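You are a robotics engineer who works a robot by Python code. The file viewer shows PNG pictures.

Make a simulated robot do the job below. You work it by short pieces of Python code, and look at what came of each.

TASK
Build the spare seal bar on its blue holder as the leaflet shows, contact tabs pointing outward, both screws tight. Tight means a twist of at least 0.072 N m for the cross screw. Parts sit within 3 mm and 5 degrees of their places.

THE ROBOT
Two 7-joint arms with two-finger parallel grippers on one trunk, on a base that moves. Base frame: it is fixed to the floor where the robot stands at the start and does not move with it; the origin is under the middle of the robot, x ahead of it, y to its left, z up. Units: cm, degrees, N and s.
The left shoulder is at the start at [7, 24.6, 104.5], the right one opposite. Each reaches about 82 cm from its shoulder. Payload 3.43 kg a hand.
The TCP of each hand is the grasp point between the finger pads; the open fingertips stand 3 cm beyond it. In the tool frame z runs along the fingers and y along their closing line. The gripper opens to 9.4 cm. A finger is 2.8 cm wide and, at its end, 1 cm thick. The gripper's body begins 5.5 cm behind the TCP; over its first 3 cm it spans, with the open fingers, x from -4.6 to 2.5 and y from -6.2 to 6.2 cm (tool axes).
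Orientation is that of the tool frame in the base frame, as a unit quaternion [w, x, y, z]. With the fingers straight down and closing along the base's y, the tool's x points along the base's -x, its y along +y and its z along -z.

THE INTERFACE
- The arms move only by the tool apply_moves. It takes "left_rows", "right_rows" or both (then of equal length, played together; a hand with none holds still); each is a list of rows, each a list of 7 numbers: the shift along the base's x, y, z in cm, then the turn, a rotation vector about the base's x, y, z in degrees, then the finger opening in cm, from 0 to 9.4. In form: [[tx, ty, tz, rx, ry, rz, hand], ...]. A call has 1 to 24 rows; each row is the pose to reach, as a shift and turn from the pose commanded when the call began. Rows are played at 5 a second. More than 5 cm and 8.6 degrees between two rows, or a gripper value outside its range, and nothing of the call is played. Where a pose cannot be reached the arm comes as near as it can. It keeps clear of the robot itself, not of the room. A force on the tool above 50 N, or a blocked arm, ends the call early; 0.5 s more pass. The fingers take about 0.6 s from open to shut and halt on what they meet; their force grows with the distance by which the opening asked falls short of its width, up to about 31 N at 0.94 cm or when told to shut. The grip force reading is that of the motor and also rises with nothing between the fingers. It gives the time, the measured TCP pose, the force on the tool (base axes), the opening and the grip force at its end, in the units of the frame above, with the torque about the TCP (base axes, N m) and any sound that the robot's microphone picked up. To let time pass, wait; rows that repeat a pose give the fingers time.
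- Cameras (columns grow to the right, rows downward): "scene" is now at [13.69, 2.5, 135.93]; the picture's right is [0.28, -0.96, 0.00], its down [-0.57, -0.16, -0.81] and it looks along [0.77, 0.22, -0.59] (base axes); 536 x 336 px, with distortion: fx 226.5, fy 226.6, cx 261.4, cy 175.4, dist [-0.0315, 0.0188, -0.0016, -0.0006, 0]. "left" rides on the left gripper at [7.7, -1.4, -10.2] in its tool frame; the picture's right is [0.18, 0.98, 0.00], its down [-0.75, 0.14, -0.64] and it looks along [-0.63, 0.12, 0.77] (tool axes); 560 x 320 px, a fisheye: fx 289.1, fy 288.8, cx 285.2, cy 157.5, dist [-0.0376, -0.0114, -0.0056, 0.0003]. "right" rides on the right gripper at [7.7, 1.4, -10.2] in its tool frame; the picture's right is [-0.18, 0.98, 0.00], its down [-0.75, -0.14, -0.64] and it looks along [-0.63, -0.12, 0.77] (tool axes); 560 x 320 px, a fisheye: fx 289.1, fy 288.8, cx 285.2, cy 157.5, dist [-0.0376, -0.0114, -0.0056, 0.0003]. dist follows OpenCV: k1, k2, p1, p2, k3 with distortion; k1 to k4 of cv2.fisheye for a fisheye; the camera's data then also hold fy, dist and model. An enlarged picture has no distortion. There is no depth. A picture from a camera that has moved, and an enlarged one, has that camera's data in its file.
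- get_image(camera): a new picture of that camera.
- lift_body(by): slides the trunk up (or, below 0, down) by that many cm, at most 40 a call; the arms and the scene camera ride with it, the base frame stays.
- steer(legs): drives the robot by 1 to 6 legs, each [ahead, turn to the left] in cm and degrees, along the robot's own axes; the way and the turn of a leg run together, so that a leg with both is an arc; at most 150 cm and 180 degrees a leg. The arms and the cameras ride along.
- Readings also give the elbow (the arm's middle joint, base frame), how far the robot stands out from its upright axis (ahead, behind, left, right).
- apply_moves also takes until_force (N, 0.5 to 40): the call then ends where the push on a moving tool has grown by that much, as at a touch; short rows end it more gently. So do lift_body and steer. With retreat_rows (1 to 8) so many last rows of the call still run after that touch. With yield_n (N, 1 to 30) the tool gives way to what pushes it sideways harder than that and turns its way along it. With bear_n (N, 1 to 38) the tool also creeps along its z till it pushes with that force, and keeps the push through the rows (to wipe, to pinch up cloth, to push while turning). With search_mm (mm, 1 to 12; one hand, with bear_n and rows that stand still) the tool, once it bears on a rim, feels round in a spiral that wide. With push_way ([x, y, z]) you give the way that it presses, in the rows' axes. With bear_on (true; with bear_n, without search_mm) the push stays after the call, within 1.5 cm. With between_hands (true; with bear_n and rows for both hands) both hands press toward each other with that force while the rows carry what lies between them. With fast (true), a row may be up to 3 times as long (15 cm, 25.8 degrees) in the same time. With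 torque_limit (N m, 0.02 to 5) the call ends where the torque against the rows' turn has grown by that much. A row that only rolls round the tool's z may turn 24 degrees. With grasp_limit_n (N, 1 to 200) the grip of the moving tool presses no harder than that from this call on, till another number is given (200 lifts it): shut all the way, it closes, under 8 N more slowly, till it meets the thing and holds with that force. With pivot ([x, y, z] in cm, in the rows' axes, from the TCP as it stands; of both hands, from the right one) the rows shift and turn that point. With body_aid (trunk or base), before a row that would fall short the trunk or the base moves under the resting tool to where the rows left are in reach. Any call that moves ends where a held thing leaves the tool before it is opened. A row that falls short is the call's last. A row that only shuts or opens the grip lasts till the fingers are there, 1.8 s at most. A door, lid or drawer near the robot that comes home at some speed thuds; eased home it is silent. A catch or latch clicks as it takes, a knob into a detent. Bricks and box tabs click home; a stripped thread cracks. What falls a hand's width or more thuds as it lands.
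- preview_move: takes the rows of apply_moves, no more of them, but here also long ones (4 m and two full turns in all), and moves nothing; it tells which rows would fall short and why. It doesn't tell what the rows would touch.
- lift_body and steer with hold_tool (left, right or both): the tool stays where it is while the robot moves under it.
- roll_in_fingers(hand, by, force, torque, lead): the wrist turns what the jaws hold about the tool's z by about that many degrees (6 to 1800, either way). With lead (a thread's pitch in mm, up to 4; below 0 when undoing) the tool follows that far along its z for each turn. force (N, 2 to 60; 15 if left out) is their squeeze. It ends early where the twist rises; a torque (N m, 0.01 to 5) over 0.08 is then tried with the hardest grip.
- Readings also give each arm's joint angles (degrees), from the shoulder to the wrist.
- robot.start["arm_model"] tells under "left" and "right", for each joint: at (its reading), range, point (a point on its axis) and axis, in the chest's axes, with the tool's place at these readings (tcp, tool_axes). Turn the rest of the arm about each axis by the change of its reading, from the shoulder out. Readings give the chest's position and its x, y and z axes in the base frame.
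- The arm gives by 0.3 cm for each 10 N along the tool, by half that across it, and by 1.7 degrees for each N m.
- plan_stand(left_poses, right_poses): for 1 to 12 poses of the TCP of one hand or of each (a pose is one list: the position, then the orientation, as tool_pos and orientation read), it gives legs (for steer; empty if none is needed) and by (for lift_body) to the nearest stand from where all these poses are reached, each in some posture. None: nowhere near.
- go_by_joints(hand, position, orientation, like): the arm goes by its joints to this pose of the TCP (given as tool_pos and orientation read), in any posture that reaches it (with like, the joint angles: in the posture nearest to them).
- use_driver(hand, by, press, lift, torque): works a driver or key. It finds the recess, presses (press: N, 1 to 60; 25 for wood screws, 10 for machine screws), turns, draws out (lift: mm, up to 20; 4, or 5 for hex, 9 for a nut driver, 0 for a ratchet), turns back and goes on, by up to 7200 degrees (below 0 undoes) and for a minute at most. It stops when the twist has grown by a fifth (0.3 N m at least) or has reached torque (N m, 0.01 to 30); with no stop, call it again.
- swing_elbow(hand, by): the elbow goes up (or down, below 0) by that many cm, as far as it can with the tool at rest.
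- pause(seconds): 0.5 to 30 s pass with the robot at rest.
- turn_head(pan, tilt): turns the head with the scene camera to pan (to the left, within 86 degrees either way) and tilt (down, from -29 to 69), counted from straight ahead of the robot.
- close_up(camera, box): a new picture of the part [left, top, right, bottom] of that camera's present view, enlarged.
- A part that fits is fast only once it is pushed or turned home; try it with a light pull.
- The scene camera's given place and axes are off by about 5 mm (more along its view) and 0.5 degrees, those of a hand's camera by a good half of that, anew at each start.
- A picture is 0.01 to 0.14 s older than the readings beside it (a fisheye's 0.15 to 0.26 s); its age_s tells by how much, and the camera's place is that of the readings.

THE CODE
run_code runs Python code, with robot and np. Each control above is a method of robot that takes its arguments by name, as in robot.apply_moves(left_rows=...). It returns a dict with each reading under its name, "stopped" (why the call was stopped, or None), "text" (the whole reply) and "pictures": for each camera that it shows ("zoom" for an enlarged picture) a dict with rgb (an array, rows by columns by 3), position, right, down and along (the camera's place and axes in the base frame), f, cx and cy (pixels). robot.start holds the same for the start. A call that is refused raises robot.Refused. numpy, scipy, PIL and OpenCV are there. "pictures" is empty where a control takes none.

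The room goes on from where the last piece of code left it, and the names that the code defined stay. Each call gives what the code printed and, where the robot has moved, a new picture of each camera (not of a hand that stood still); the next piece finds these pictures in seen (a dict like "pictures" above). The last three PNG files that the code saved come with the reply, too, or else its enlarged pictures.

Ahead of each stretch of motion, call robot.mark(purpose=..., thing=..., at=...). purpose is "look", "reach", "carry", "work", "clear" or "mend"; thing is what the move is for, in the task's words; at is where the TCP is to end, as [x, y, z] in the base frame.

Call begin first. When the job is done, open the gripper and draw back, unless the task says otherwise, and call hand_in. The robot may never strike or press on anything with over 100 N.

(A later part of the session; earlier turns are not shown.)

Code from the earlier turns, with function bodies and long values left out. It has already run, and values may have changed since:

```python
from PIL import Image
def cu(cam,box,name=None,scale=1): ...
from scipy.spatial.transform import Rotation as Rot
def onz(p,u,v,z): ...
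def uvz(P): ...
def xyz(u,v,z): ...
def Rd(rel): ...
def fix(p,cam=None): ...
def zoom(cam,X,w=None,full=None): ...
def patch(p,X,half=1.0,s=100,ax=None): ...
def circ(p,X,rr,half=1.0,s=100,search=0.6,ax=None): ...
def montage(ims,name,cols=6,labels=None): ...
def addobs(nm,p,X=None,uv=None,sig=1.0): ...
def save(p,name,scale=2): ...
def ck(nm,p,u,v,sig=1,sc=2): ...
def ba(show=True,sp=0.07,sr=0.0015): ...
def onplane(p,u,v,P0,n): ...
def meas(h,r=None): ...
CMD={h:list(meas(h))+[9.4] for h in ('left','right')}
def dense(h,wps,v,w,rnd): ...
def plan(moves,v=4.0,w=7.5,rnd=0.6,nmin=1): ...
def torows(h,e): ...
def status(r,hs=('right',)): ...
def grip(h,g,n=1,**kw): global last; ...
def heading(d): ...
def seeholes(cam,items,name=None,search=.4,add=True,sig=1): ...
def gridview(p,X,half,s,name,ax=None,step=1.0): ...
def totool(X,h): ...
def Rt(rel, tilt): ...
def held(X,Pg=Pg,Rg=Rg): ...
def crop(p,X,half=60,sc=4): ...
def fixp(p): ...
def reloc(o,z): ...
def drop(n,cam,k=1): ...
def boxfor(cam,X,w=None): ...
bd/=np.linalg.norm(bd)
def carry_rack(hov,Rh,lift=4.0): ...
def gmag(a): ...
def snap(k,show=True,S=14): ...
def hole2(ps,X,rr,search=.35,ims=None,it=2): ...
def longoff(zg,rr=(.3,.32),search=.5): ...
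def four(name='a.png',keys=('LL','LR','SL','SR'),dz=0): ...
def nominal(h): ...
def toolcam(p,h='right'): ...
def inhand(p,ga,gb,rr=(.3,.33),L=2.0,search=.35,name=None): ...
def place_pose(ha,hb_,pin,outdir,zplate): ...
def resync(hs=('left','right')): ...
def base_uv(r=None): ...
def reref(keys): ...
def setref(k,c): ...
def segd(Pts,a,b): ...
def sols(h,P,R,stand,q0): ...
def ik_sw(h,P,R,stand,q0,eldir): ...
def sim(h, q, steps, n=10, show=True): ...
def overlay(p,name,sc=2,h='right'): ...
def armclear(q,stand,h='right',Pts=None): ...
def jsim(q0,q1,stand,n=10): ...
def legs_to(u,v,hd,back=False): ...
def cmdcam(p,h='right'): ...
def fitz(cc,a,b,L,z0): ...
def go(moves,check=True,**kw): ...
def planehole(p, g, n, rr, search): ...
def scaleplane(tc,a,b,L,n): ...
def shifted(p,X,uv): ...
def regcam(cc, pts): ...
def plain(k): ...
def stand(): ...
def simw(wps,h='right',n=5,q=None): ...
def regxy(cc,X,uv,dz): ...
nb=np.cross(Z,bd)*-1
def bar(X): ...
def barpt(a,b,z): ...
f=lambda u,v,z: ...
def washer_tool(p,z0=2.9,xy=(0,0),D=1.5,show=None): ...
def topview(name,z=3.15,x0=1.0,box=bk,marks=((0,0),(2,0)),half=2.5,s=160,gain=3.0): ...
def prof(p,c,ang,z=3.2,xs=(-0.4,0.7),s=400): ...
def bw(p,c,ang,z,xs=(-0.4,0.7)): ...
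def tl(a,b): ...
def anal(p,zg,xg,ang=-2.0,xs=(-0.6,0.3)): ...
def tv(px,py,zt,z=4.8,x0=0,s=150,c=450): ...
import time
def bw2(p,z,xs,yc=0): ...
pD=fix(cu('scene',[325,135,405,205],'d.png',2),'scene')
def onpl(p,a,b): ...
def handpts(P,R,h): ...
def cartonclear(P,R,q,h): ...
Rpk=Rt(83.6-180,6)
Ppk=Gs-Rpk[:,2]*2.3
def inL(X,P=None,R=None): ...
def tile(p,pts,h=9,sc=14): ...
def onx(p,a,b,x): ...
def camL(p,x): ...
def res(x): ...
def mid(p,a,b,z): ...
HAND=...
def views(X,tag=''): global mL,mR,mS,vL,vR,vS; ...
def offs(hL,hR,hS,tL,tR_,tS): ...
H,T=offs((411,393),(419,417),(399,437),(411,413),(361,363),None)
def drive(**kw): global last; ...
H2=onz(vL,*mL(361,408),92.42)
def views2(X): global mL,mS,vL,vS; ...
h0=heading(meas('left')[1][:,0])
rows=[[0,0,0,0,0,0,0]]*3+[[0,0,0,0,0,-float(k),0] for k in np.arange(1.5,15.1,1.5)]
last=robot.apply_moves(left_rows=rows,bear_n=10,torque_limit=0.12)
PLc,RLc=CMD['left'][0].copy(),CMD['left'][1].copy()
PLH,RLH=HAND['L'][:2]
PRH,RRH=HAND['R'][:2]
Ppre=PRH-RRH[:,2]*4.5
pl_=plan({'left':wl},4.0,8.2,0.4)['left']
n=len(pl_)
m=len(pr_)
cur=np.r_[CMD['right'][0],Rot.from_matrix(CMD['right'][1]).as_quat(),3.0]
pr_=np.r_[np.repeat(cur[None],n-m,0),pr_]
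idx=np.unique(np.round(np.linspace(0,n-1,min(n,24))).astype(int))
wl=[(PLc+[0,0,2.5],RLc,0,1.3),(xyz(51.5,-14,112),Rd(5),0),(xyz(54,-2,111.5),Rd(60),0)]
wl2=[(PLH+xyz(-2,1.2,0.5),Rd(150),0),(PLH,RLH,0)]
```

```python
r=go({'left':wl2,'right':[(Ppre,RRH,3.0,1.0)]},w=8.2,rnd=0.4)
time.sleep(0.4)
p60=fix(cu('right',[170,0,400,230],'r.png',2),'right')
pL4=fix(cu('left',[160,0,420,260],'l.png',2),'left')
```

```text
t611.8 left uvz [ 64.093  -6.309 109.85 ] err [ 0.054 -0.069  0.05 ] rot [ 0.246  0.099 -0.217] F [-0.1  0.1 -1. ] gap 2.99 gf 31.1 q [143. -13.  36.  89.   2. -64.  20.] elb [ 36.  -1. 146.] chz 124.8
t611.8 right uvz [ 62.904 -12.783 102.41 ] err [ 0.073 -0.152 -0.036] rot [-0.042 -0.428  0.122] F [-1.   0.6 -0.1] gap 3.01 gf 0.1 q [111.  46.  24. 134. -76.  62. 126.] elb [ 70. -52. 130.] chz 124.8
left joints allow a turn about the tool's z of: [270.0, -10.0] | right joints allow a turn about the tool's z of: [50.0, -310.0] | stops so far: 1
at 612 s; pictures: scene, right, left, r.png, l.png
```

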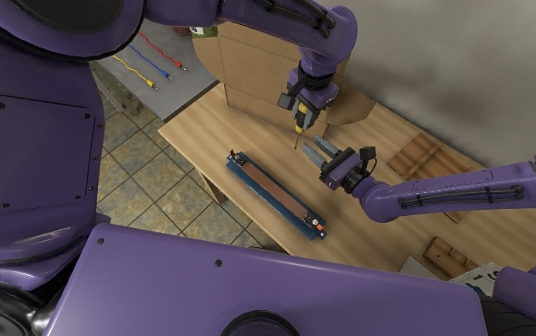

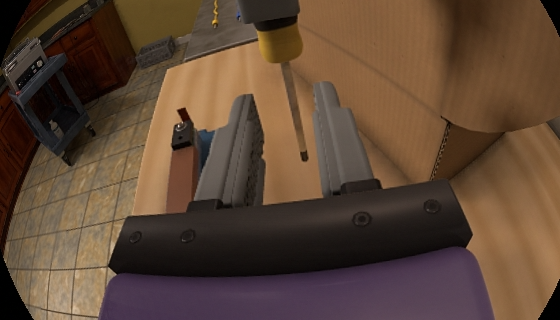

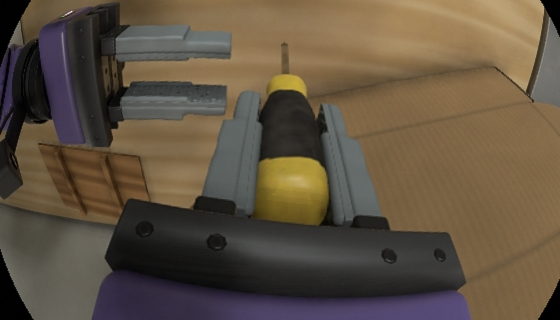

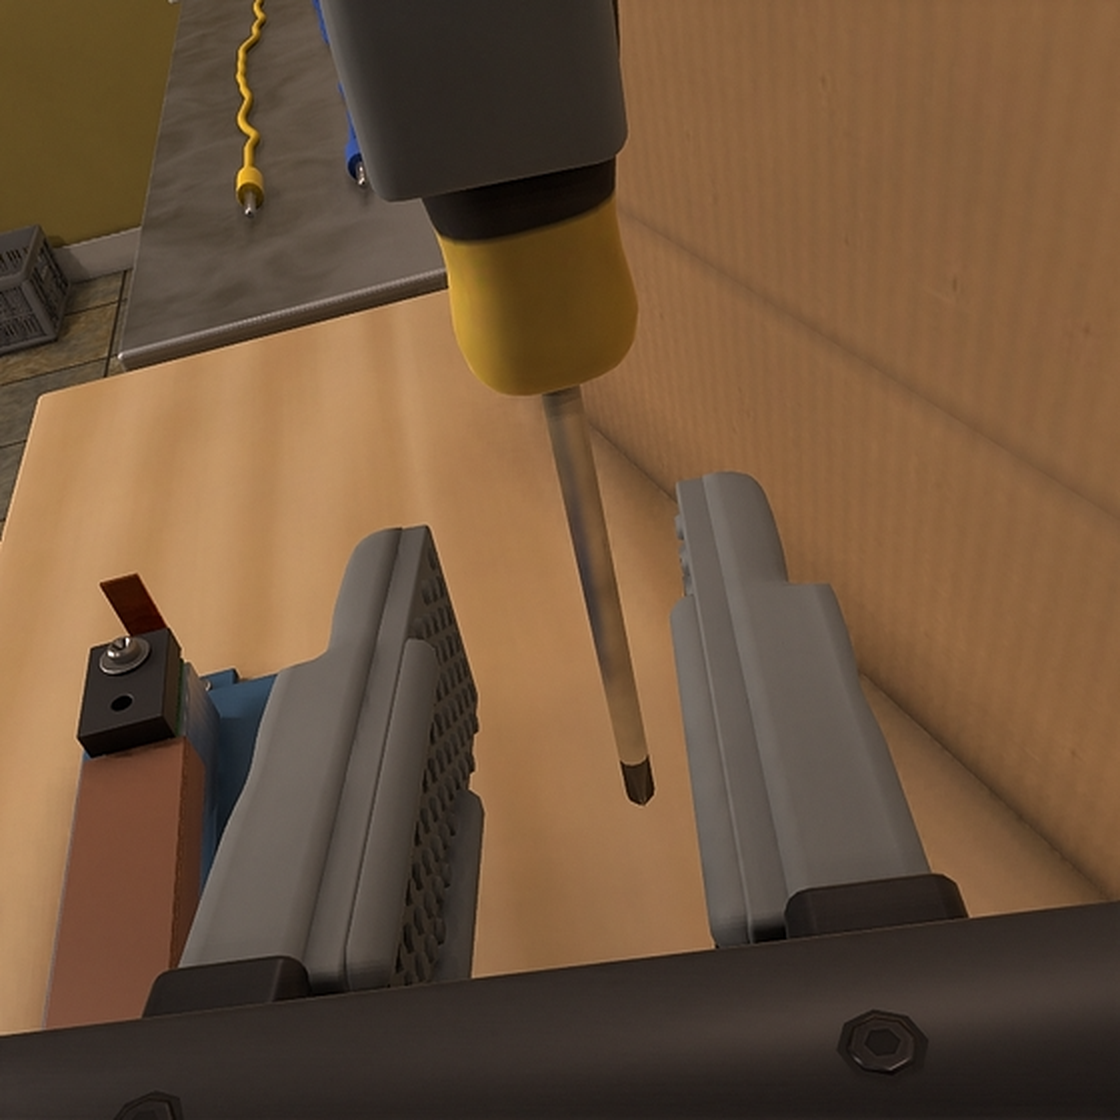

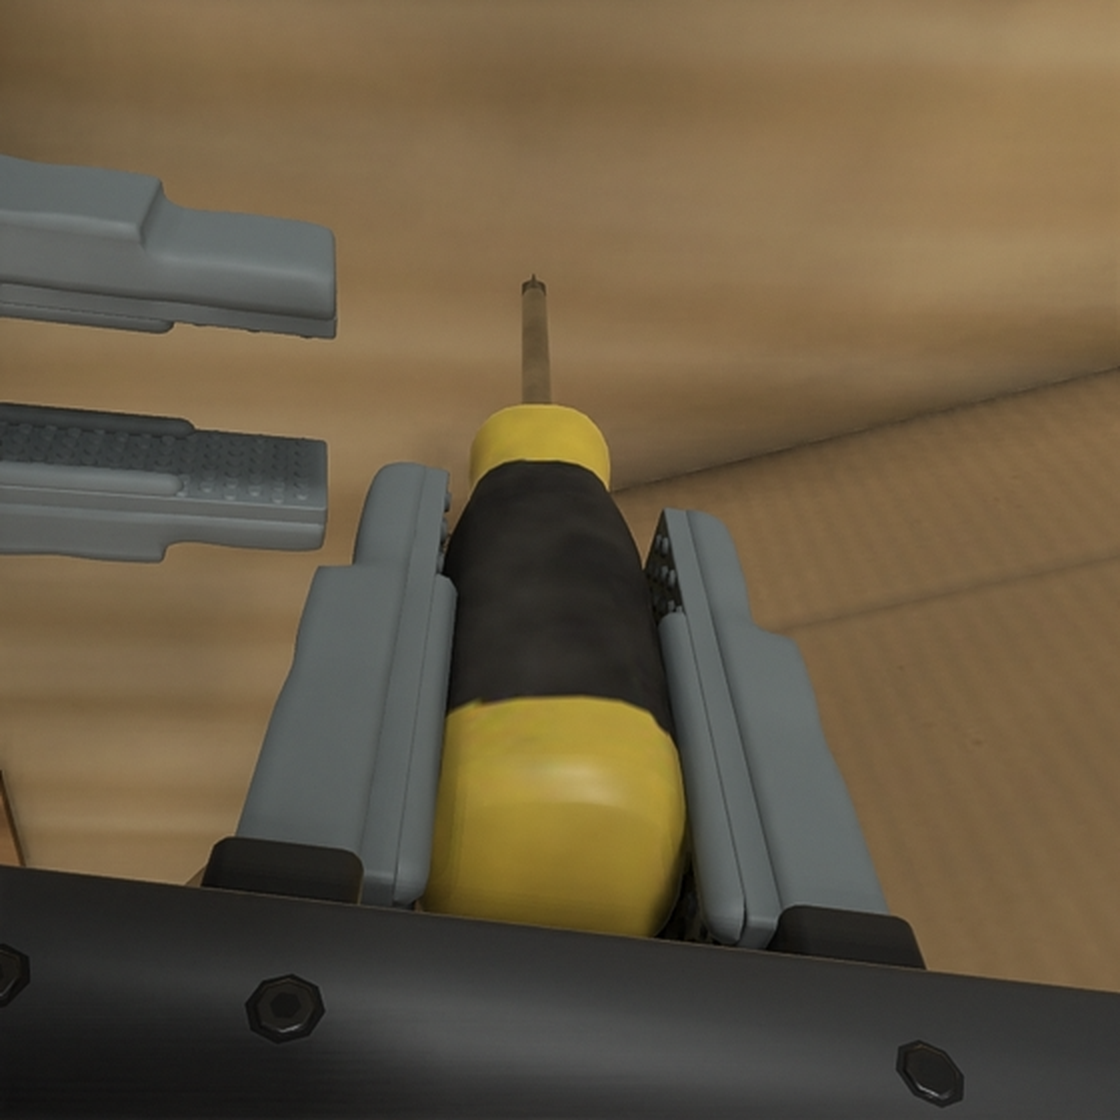

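```python
t=toolcam(p60);yy=onz(t,562/2,395/2,6.6)[1],onz(t,635/2,765/2,7.9)[1];print(yy)
robot.mark(purpose='reach',thing='screwdriver shaft',at=[float(x) for x in PRH])
Pg=PRH+RRH[:,1]*np.mean(yy)
r=go({'right':[(Pg,RRH,2.4,1.3)]},rnd=0.35)
time.sleep(0.3)
p61=fix(cu('right',[170,0,400,230],'r.png',2),'right')
```

```text
(np.float64(0.11659495881356197), np.float64(0.07972603358815289))
t613.2 right uvz [ 63.671  -8.476 101.75 ] err [-0.03  -0.216 -0.07 ] rot [-0.223 -0.401  0.193] F [-0.5  0.   0.1] gap 2.46 gf 0.1 q [107.  38.  31. 127. -70.  62. 126.] elb [ 71. -47. 130.] chz 124.8
right joints allow a turn about the tool's z of: [50.0, -320.0] | stops so far: 1
at 613 s; pictures: scene, right, r.png
```

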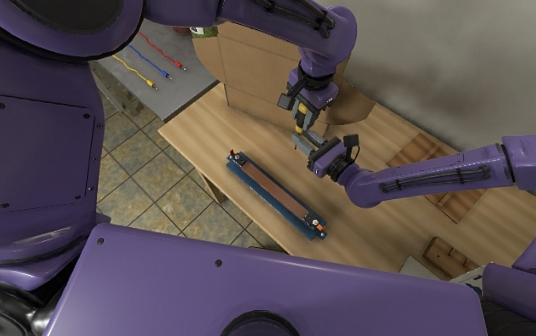

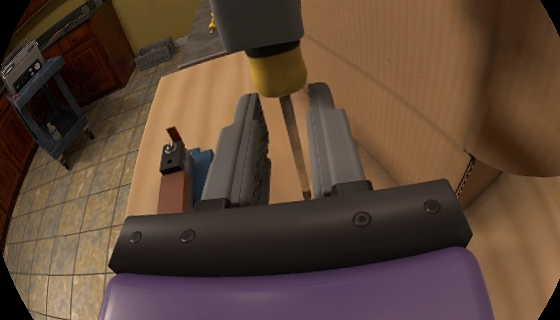

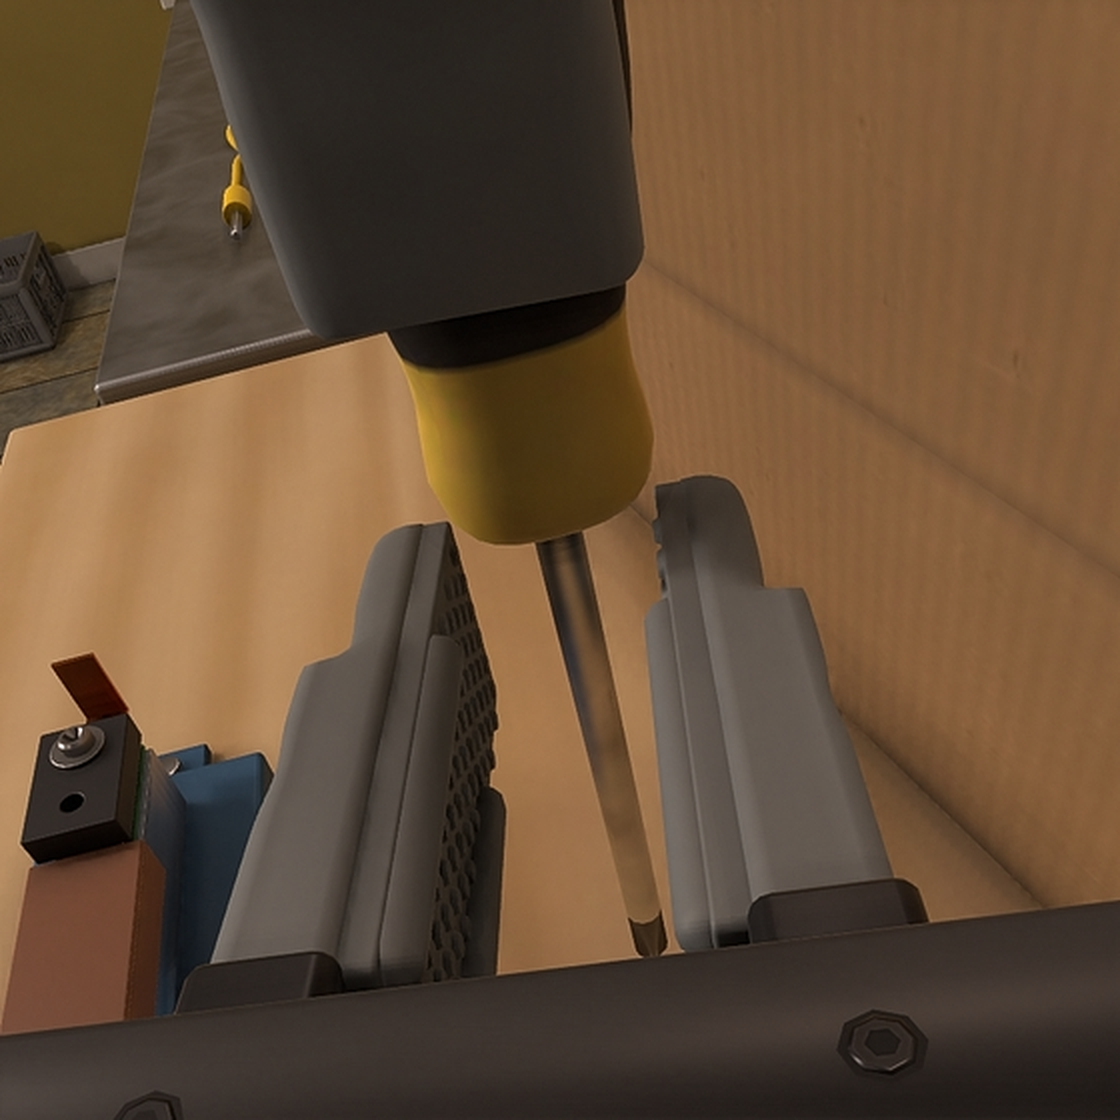

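```python
d=RRH[:,1]*0.07
last=robot.apply_moves(right_rows=[[*map(float,d),0,0,0,g] for g in (1.6,0,0)],grasp_limit_n=200);CMD['right'][0]=CMD['right'][0]+d;CMD['right'][2]=0;status(last,['right','left'])
assert 0.4<last['right_finger_gap']<0.7
wl=[(PLH+[0,0,8.5],RLH,5.2,2.6),(xyz(55,3,122),RLH,6),(xyz(46,12,122),Rd(160),7)]
wr=[(xyz(65.5,-17,99.5),Rt(40,-40),0),(xyz(66,-25,98.5),Rt(-20,-10),0),(xyz(69,-27,97.5),Rd(-70),0)]
simw(wl,'left');go({'left':wl},preview=True)
robot.mark(purpose='clear',thing='screwdriver handle',at=[float(x) for x in wl[-1][0]])
r=grip('left',5.2,n=1)
r=go({'left':wl},rnd=0.45)
go({'right':wr+[(Ppk+xyz(-1.5,-1.5,5.5),Rpk,0),(Ppk,Rpk,0)]},preview=True)
```

```text
t614.4 right uvz [ 63.793  -8.396 101.65 ] err [ 0.023 -0.124 -0.17 ] rot [ 0.036 -0.388  0.299] F [-1.6 -0.3  0.5] gap 0.51 gf 31.0 q [107.  38.  31. 127. -70.  62. 127.] elb [ 71. -47. 130.] chz 124.8
t614.4 left uvz [ 64.059  -6.319 109.8  ] err [ 0.02  -0.078 -0.   ] rot [ 0.247  0.099 -0.327] F [ 0.6 -0.7 -1.9] gap 2.99 gf 30.8 q [143. -13.  36.  89.   2. -64.  20.] elb [ 36.  -1. 146.] chz 124.8
right joints allow a turn about the tool's z of: [50.0, -320.0] | stops so far: 1
[ 64.  -6. 118.] [150.  -9.  39.  85.   8. -78.  24.] err 0.00 clear [49.  55.5 42.6 39.4] elbow [ 33.  -1. 148.]
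[ 55.   3. 122.] [163.   9.  32. 104.   3. -78.  17.] err 0.00 clear [49.  56.4 47.4 43.6] elbow [ 23.   4. 152.]
[ 46.  12. 122.] [170.  33.  25. 116. -11. -86.   8.] err 0.00 clear [49.  56.4 57.  53.3] elbow [ 13.  12. 149.]
12 rows: every row is in reach
t615.2 left uvz [ 64.142  -6.206 109.64 ] err [ 0.103  0.034 -0.16 ] rot [0.294 0.2   0.146] F [ 0.3 -0.1 -1.1] gap 5.2 gf 0.0 q [143. -13.  36.  89.   2. -64.  21.] elb [ 35.  -1. 146.] chz 124.8
left joints allow a turn about the tool's z of: [270.0, -10.0] | stops so far: 1
t618.5 left uvz [ 46.118  12.18  122.06 ] err [0.118 0.18  0.06 ] rot [0.157 0.041 0.02 ] F [-0.7 -0.2 -0.4] gap 6.99 gf 0.0 q [164.  42.  34. 116. -17. -93.  18.] elb [ 13.  16. 146.] chz 124.85
left joints allow a turn about the tool's z of: [250.0, -160.0] | stops so far: 1
31 rows: every row is in reach
at 619 s; pictures: scene, right, left
```

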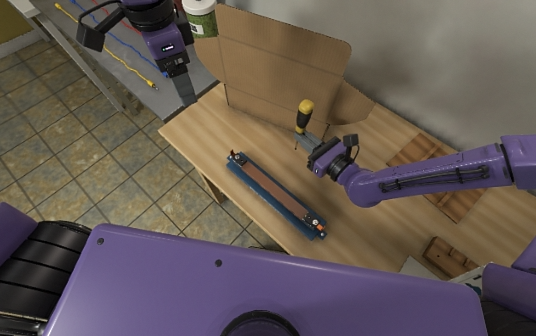

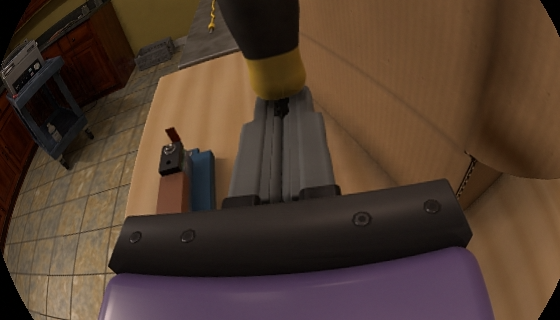

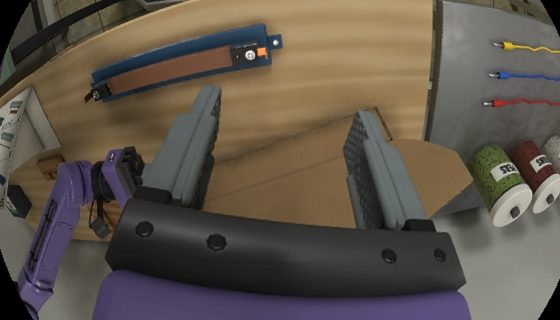

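```python
robot.mark(purpose='carry',thing='screwdriver',at=[float(x) for x in Ppk])
r=go({'right':wr},rnd=0.4,w=8.2)
assert 0.4<last['right_finger_gap']<0.7
r=go({'right':[(Ppk+xyz(-1.5,-1.5,5.5),Rpk,0),(Ppk+[0,0,2.0],Rpk,0,2),(Ppk+[0,0,0.7],Rpk,0,1.0)]},rnd=0.4,w=8.2)
r=go({'right':[(Ppk+[0,0,-0.35],Rpk,0,0.17)]},until_force=2.5,rnd=0.1)
print('height vs pick',meas('right')[0][2]-89.33)
p62=fix(cu('right',[170,0,400,230],'r.png',2),'right')
```

```text
t623.5 right uvz [ 69.045 -27.161  97.49 ] err [ 0.045 -0.161 -0.01 ] rot [0.348 0.101 0.577] F [ 0.3  0.8 -0.5] gap 0.5 gf 31.1 q [123.  57.  38. 126.  71.  72. 143.] elb [ 68. -57. 132.] chz 124.9
right joints allow a turn about the tool's z of: [30.0, -310.0] | stops so far: 1
t625.6 right uvz [ 75.984 -23.784  90.2  ] err [-0.018 -0.106  0.15 ] rot [ 0.1   -0.045  0.409] F [ 0.1 -0.1 -0.2] gap 0.5 gf 30.8 q [104.  51.  45. 106.  75.  58. 164.] elb [ 70. -53. 128.] chz 124.9
right joints allow a turn about the tool's z of: [10.0, -330.0] | stops so far: 1
t627.5 right uvz [ 76.111 -23.774  89.4  ] err [ 0.109 -0.096  0.4  ] rot [-0.329 -0.22   0.553] F [-0.5  0.3 -0.4] gap 0.5 gf 31.7 q [104.  50.  45. 105.  75.  57. 165.] elb [ 70. -53. 128.] chz 124.89
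STOPPED: stopped in row 7 (right hand): the force on the tool changed by as much as was asked; the commanded pose now lies on the row's line, as far along as the tool got
right joints allow a turn about the tool's z of: [10.0, -340.0] | stops so far: 1 | stopped in row 7 (right hand): the force on the tool changed by as much as was asked; the commanded pose now lies on the row's line, as far along as the tool got
height vs pick 0.07000000000000739
at 627 s; pictures: scene, right, r.png
```

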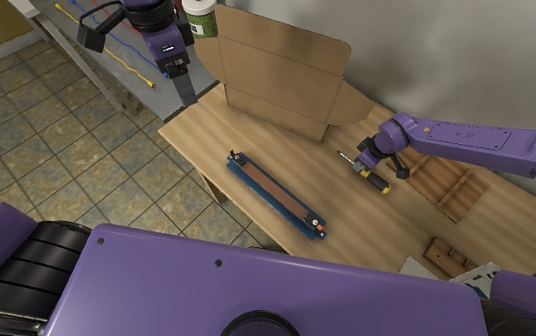

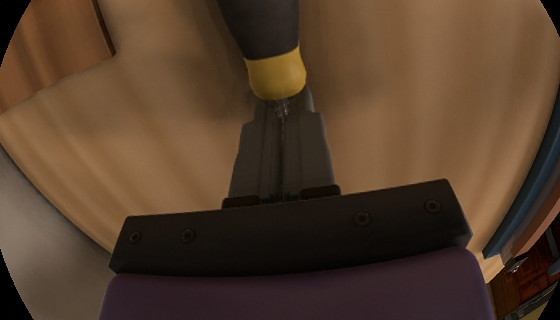

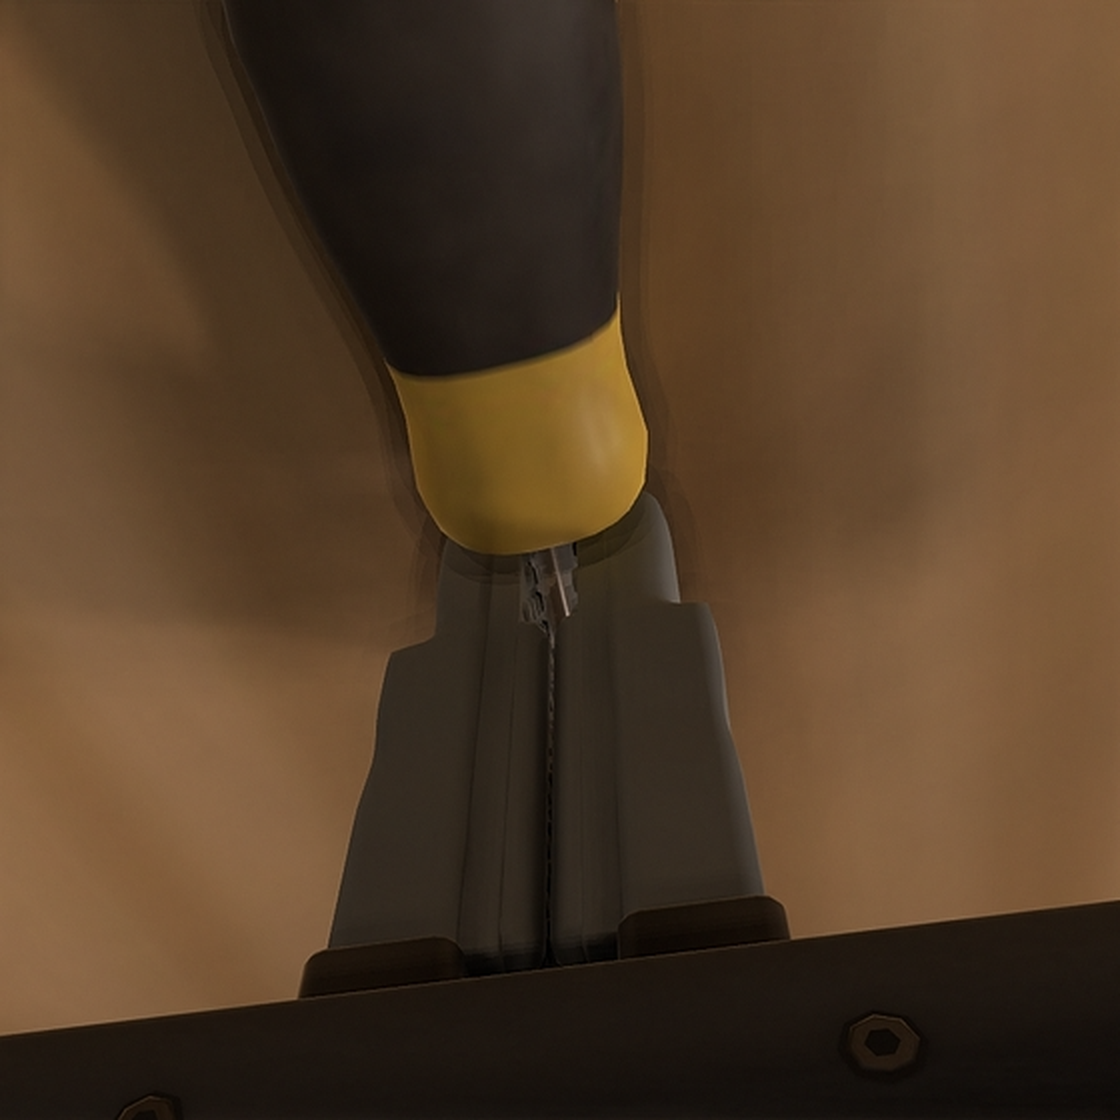

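```python
Pend=xyz(68,-30,104)
robot.mark(purpose='clear',thing='screwdriver',at=[float(x) for x in Pend])
r=grip('right',2.4,n=1)
P0=CMD['right'][0].copy()
r=go({'right':[(P0+xyz(-0.2,-0.1,4.2),Rpk,2.6,1.6),(P0+xyz(-2.5,-2.5,8.5),Rd(-90),5),(Pend,Rd(-80),7)]},rnd=0.4)
time.sleep(0.4)
pD3=fix(cu('scene',[325,135,405,205],'d.png',2),'scene')
pA=fix(cu('scene',[210,135,340,250]),'scene');Image.fromarray(pA['rgb']).resize((1340,int(pA['rgb'].shape[0]*2.5)),Image.LANCZOS).save('a.png')
v_=zoom('right',H2+[0,0,-0.8],w=70);Image.fromarray(crop(v_,H2+[0,0,-0.8],220,2)[0]).save('r.png')
```

```text
t628.0 right uvz [ 76.001 -23.825  89.36 ] err [-0.11  -0.051 -0.04 ] rot [-0.327 -0.226  0.654] F [-1.1  0.2 -0.2] gap 2.4 gf 0.1 q [104.  50.  45. 105.  74.  57. 165.] elb [ 70. -52. 128.] chz 124.9
right joints allow a turn about the tool's z of: [10.0, -340.0] | stops so far: 1
t630.3 right uvz [ 67.954 -29.94  104.09 ] err [-0.046  0.06   0.09 ] rot [ 0.17  -0.299  0.247] F [ 0.1 -0.2  0.1] gap 7.01 gf 0.1 q [137.  68.  37. 133.  71.  86. 144.] elb [ 65. -62. 132.] chz 124.9
right joints allow a turn about the tool's z of: [30.0, -310.0] | stops so far: 1
at 630 s; pictures: scene, right, d.png, a.png, r.png
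```

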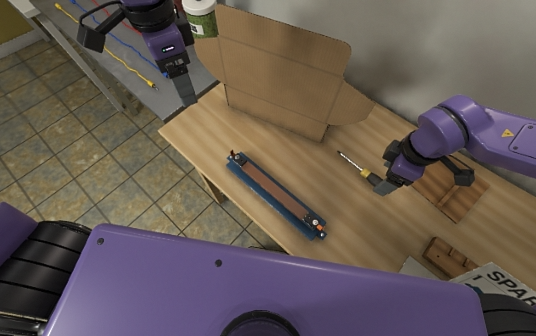

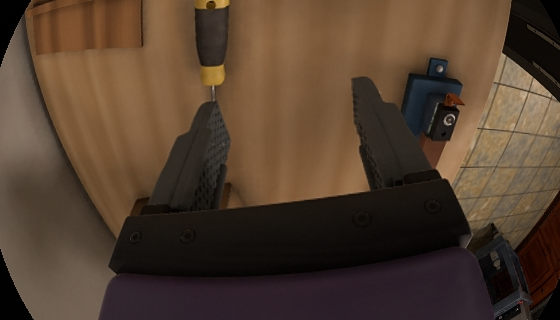

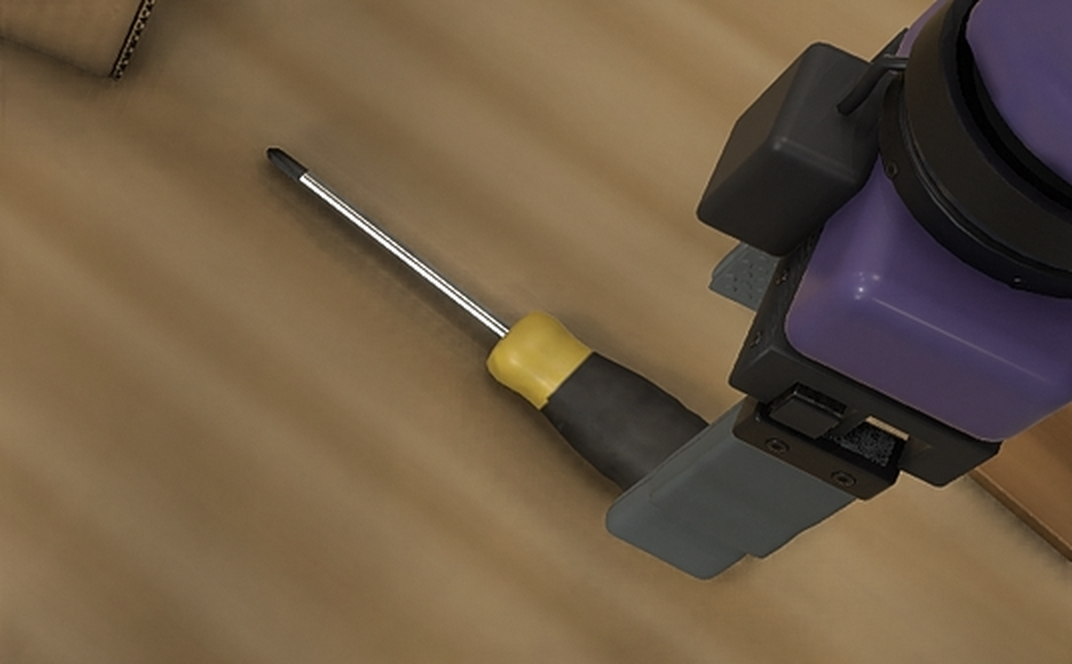

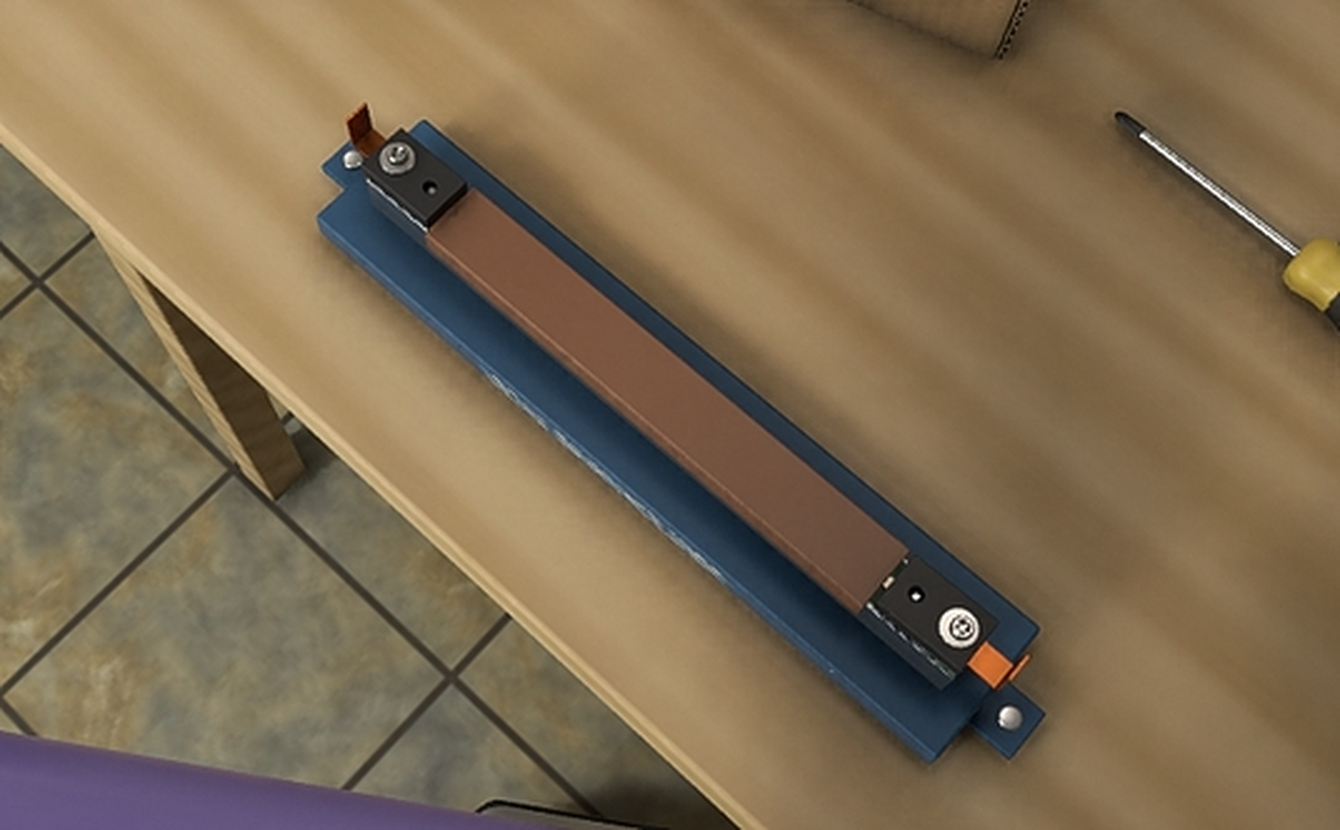

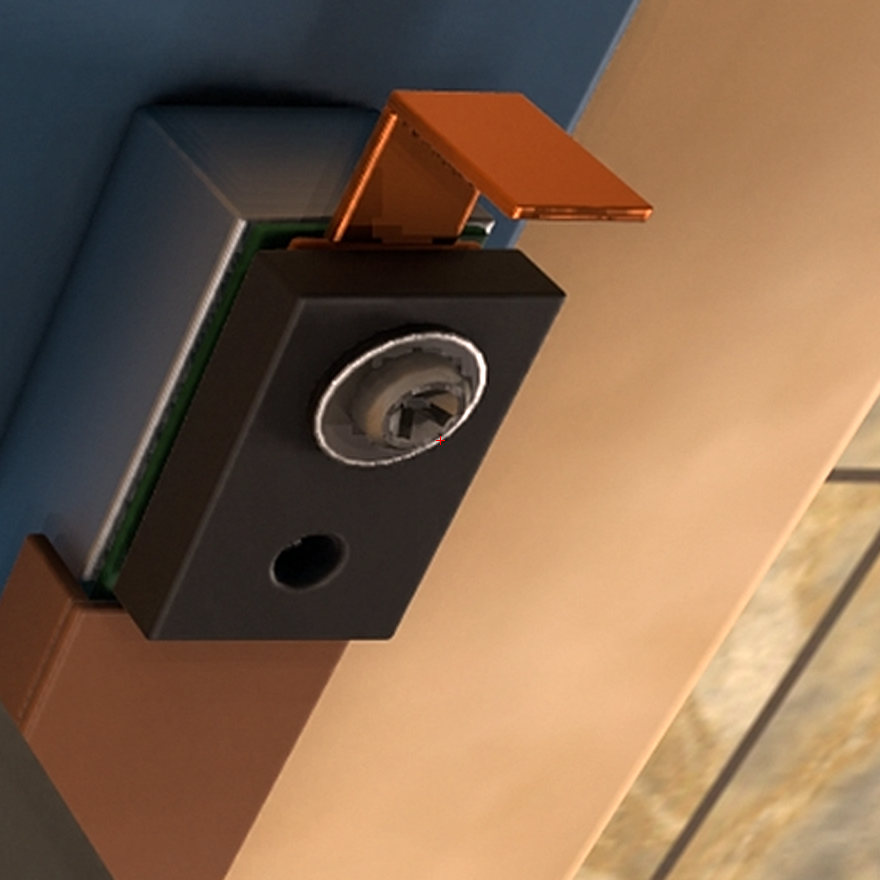

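```python
vS1=zoom('scene',H2);vL1=zoom('left',H,w=70)
a=gridview(vS1,barpt(0,-13.9,91.37),4,110,None,ax=(-bd,-nb))
b=gridview(vL1,barpt(0,13.9,91.37),4,110,None,ax=(-bd,-nb))
Image.fromarray(b).save('l.png');Image.fromarray(a).save('r.png')
print('driver shift',uvz(onz(pD3,270/2,150/2,86.7)-onz(pD,266/2,156/2,86.7)),uvz(onz(pD3,506/2,335/2,87.1)-onz(pD,500/2,341/2,87.1)))
print(last['left_finger_gap'],last['right_finger_gap'])
```

```text
driver shift [-0.078 -0.001  0.   ] [-0.036  0.026  0.   ]
6.99 7.01
at 630 s; pictures: l.png, r.png
```

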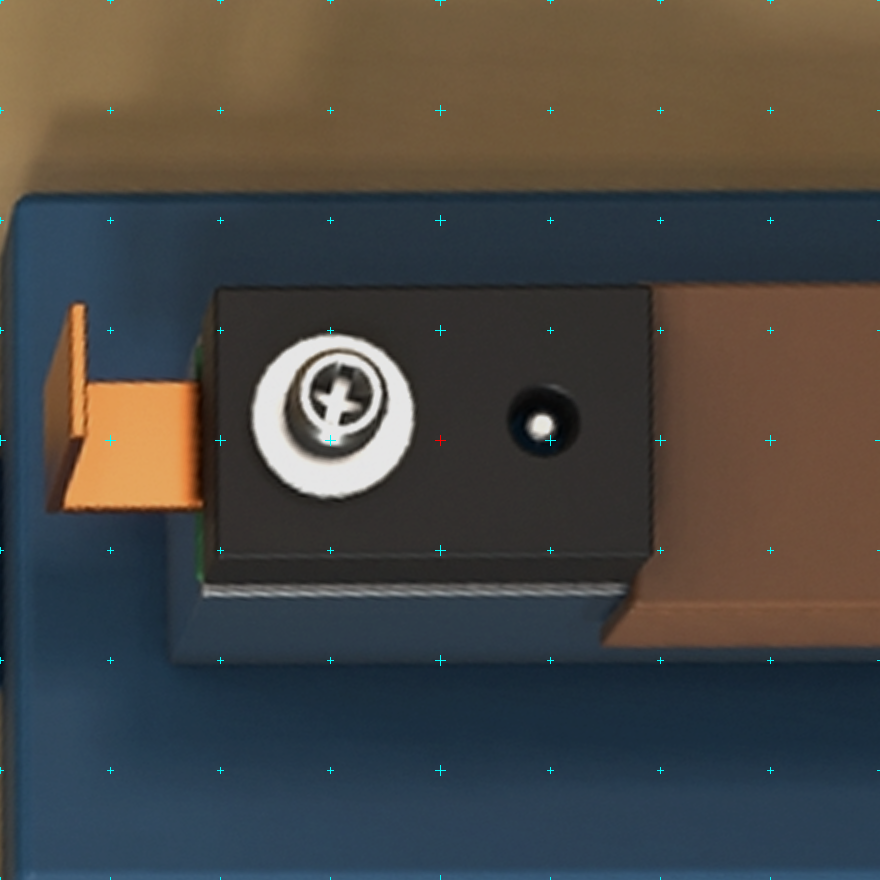

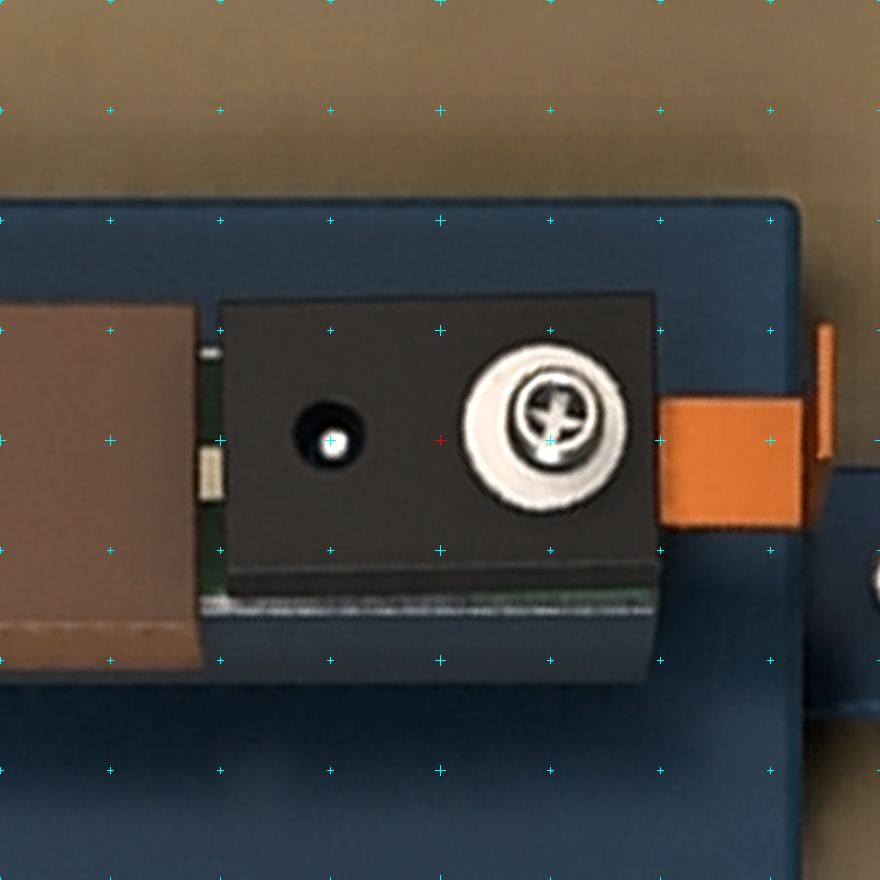

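```python
r = robot.get_image(camera="scene")
from PIL import Image
Image.fromarray(r["pictures"]["scene"]["rgb"]).resize((1072,672)).save("final_scene.png")
print(r["text"][:600])
```

```text
taken
at 630 s; pictures: final_scene.png
```

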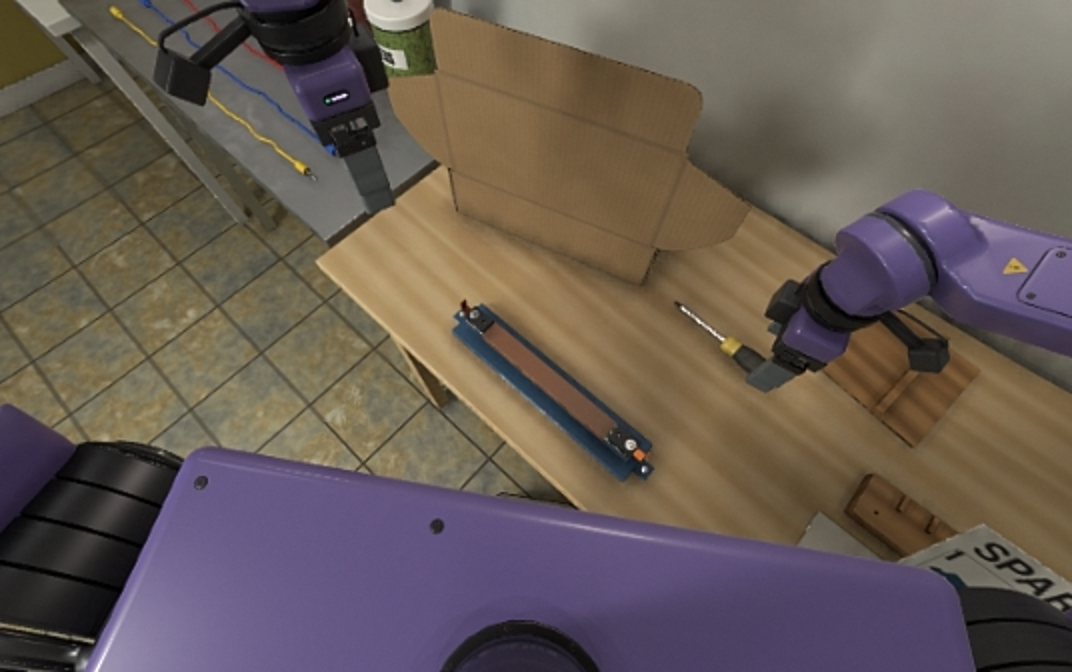

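Request:
hand_in()

```text
Handed in.
```

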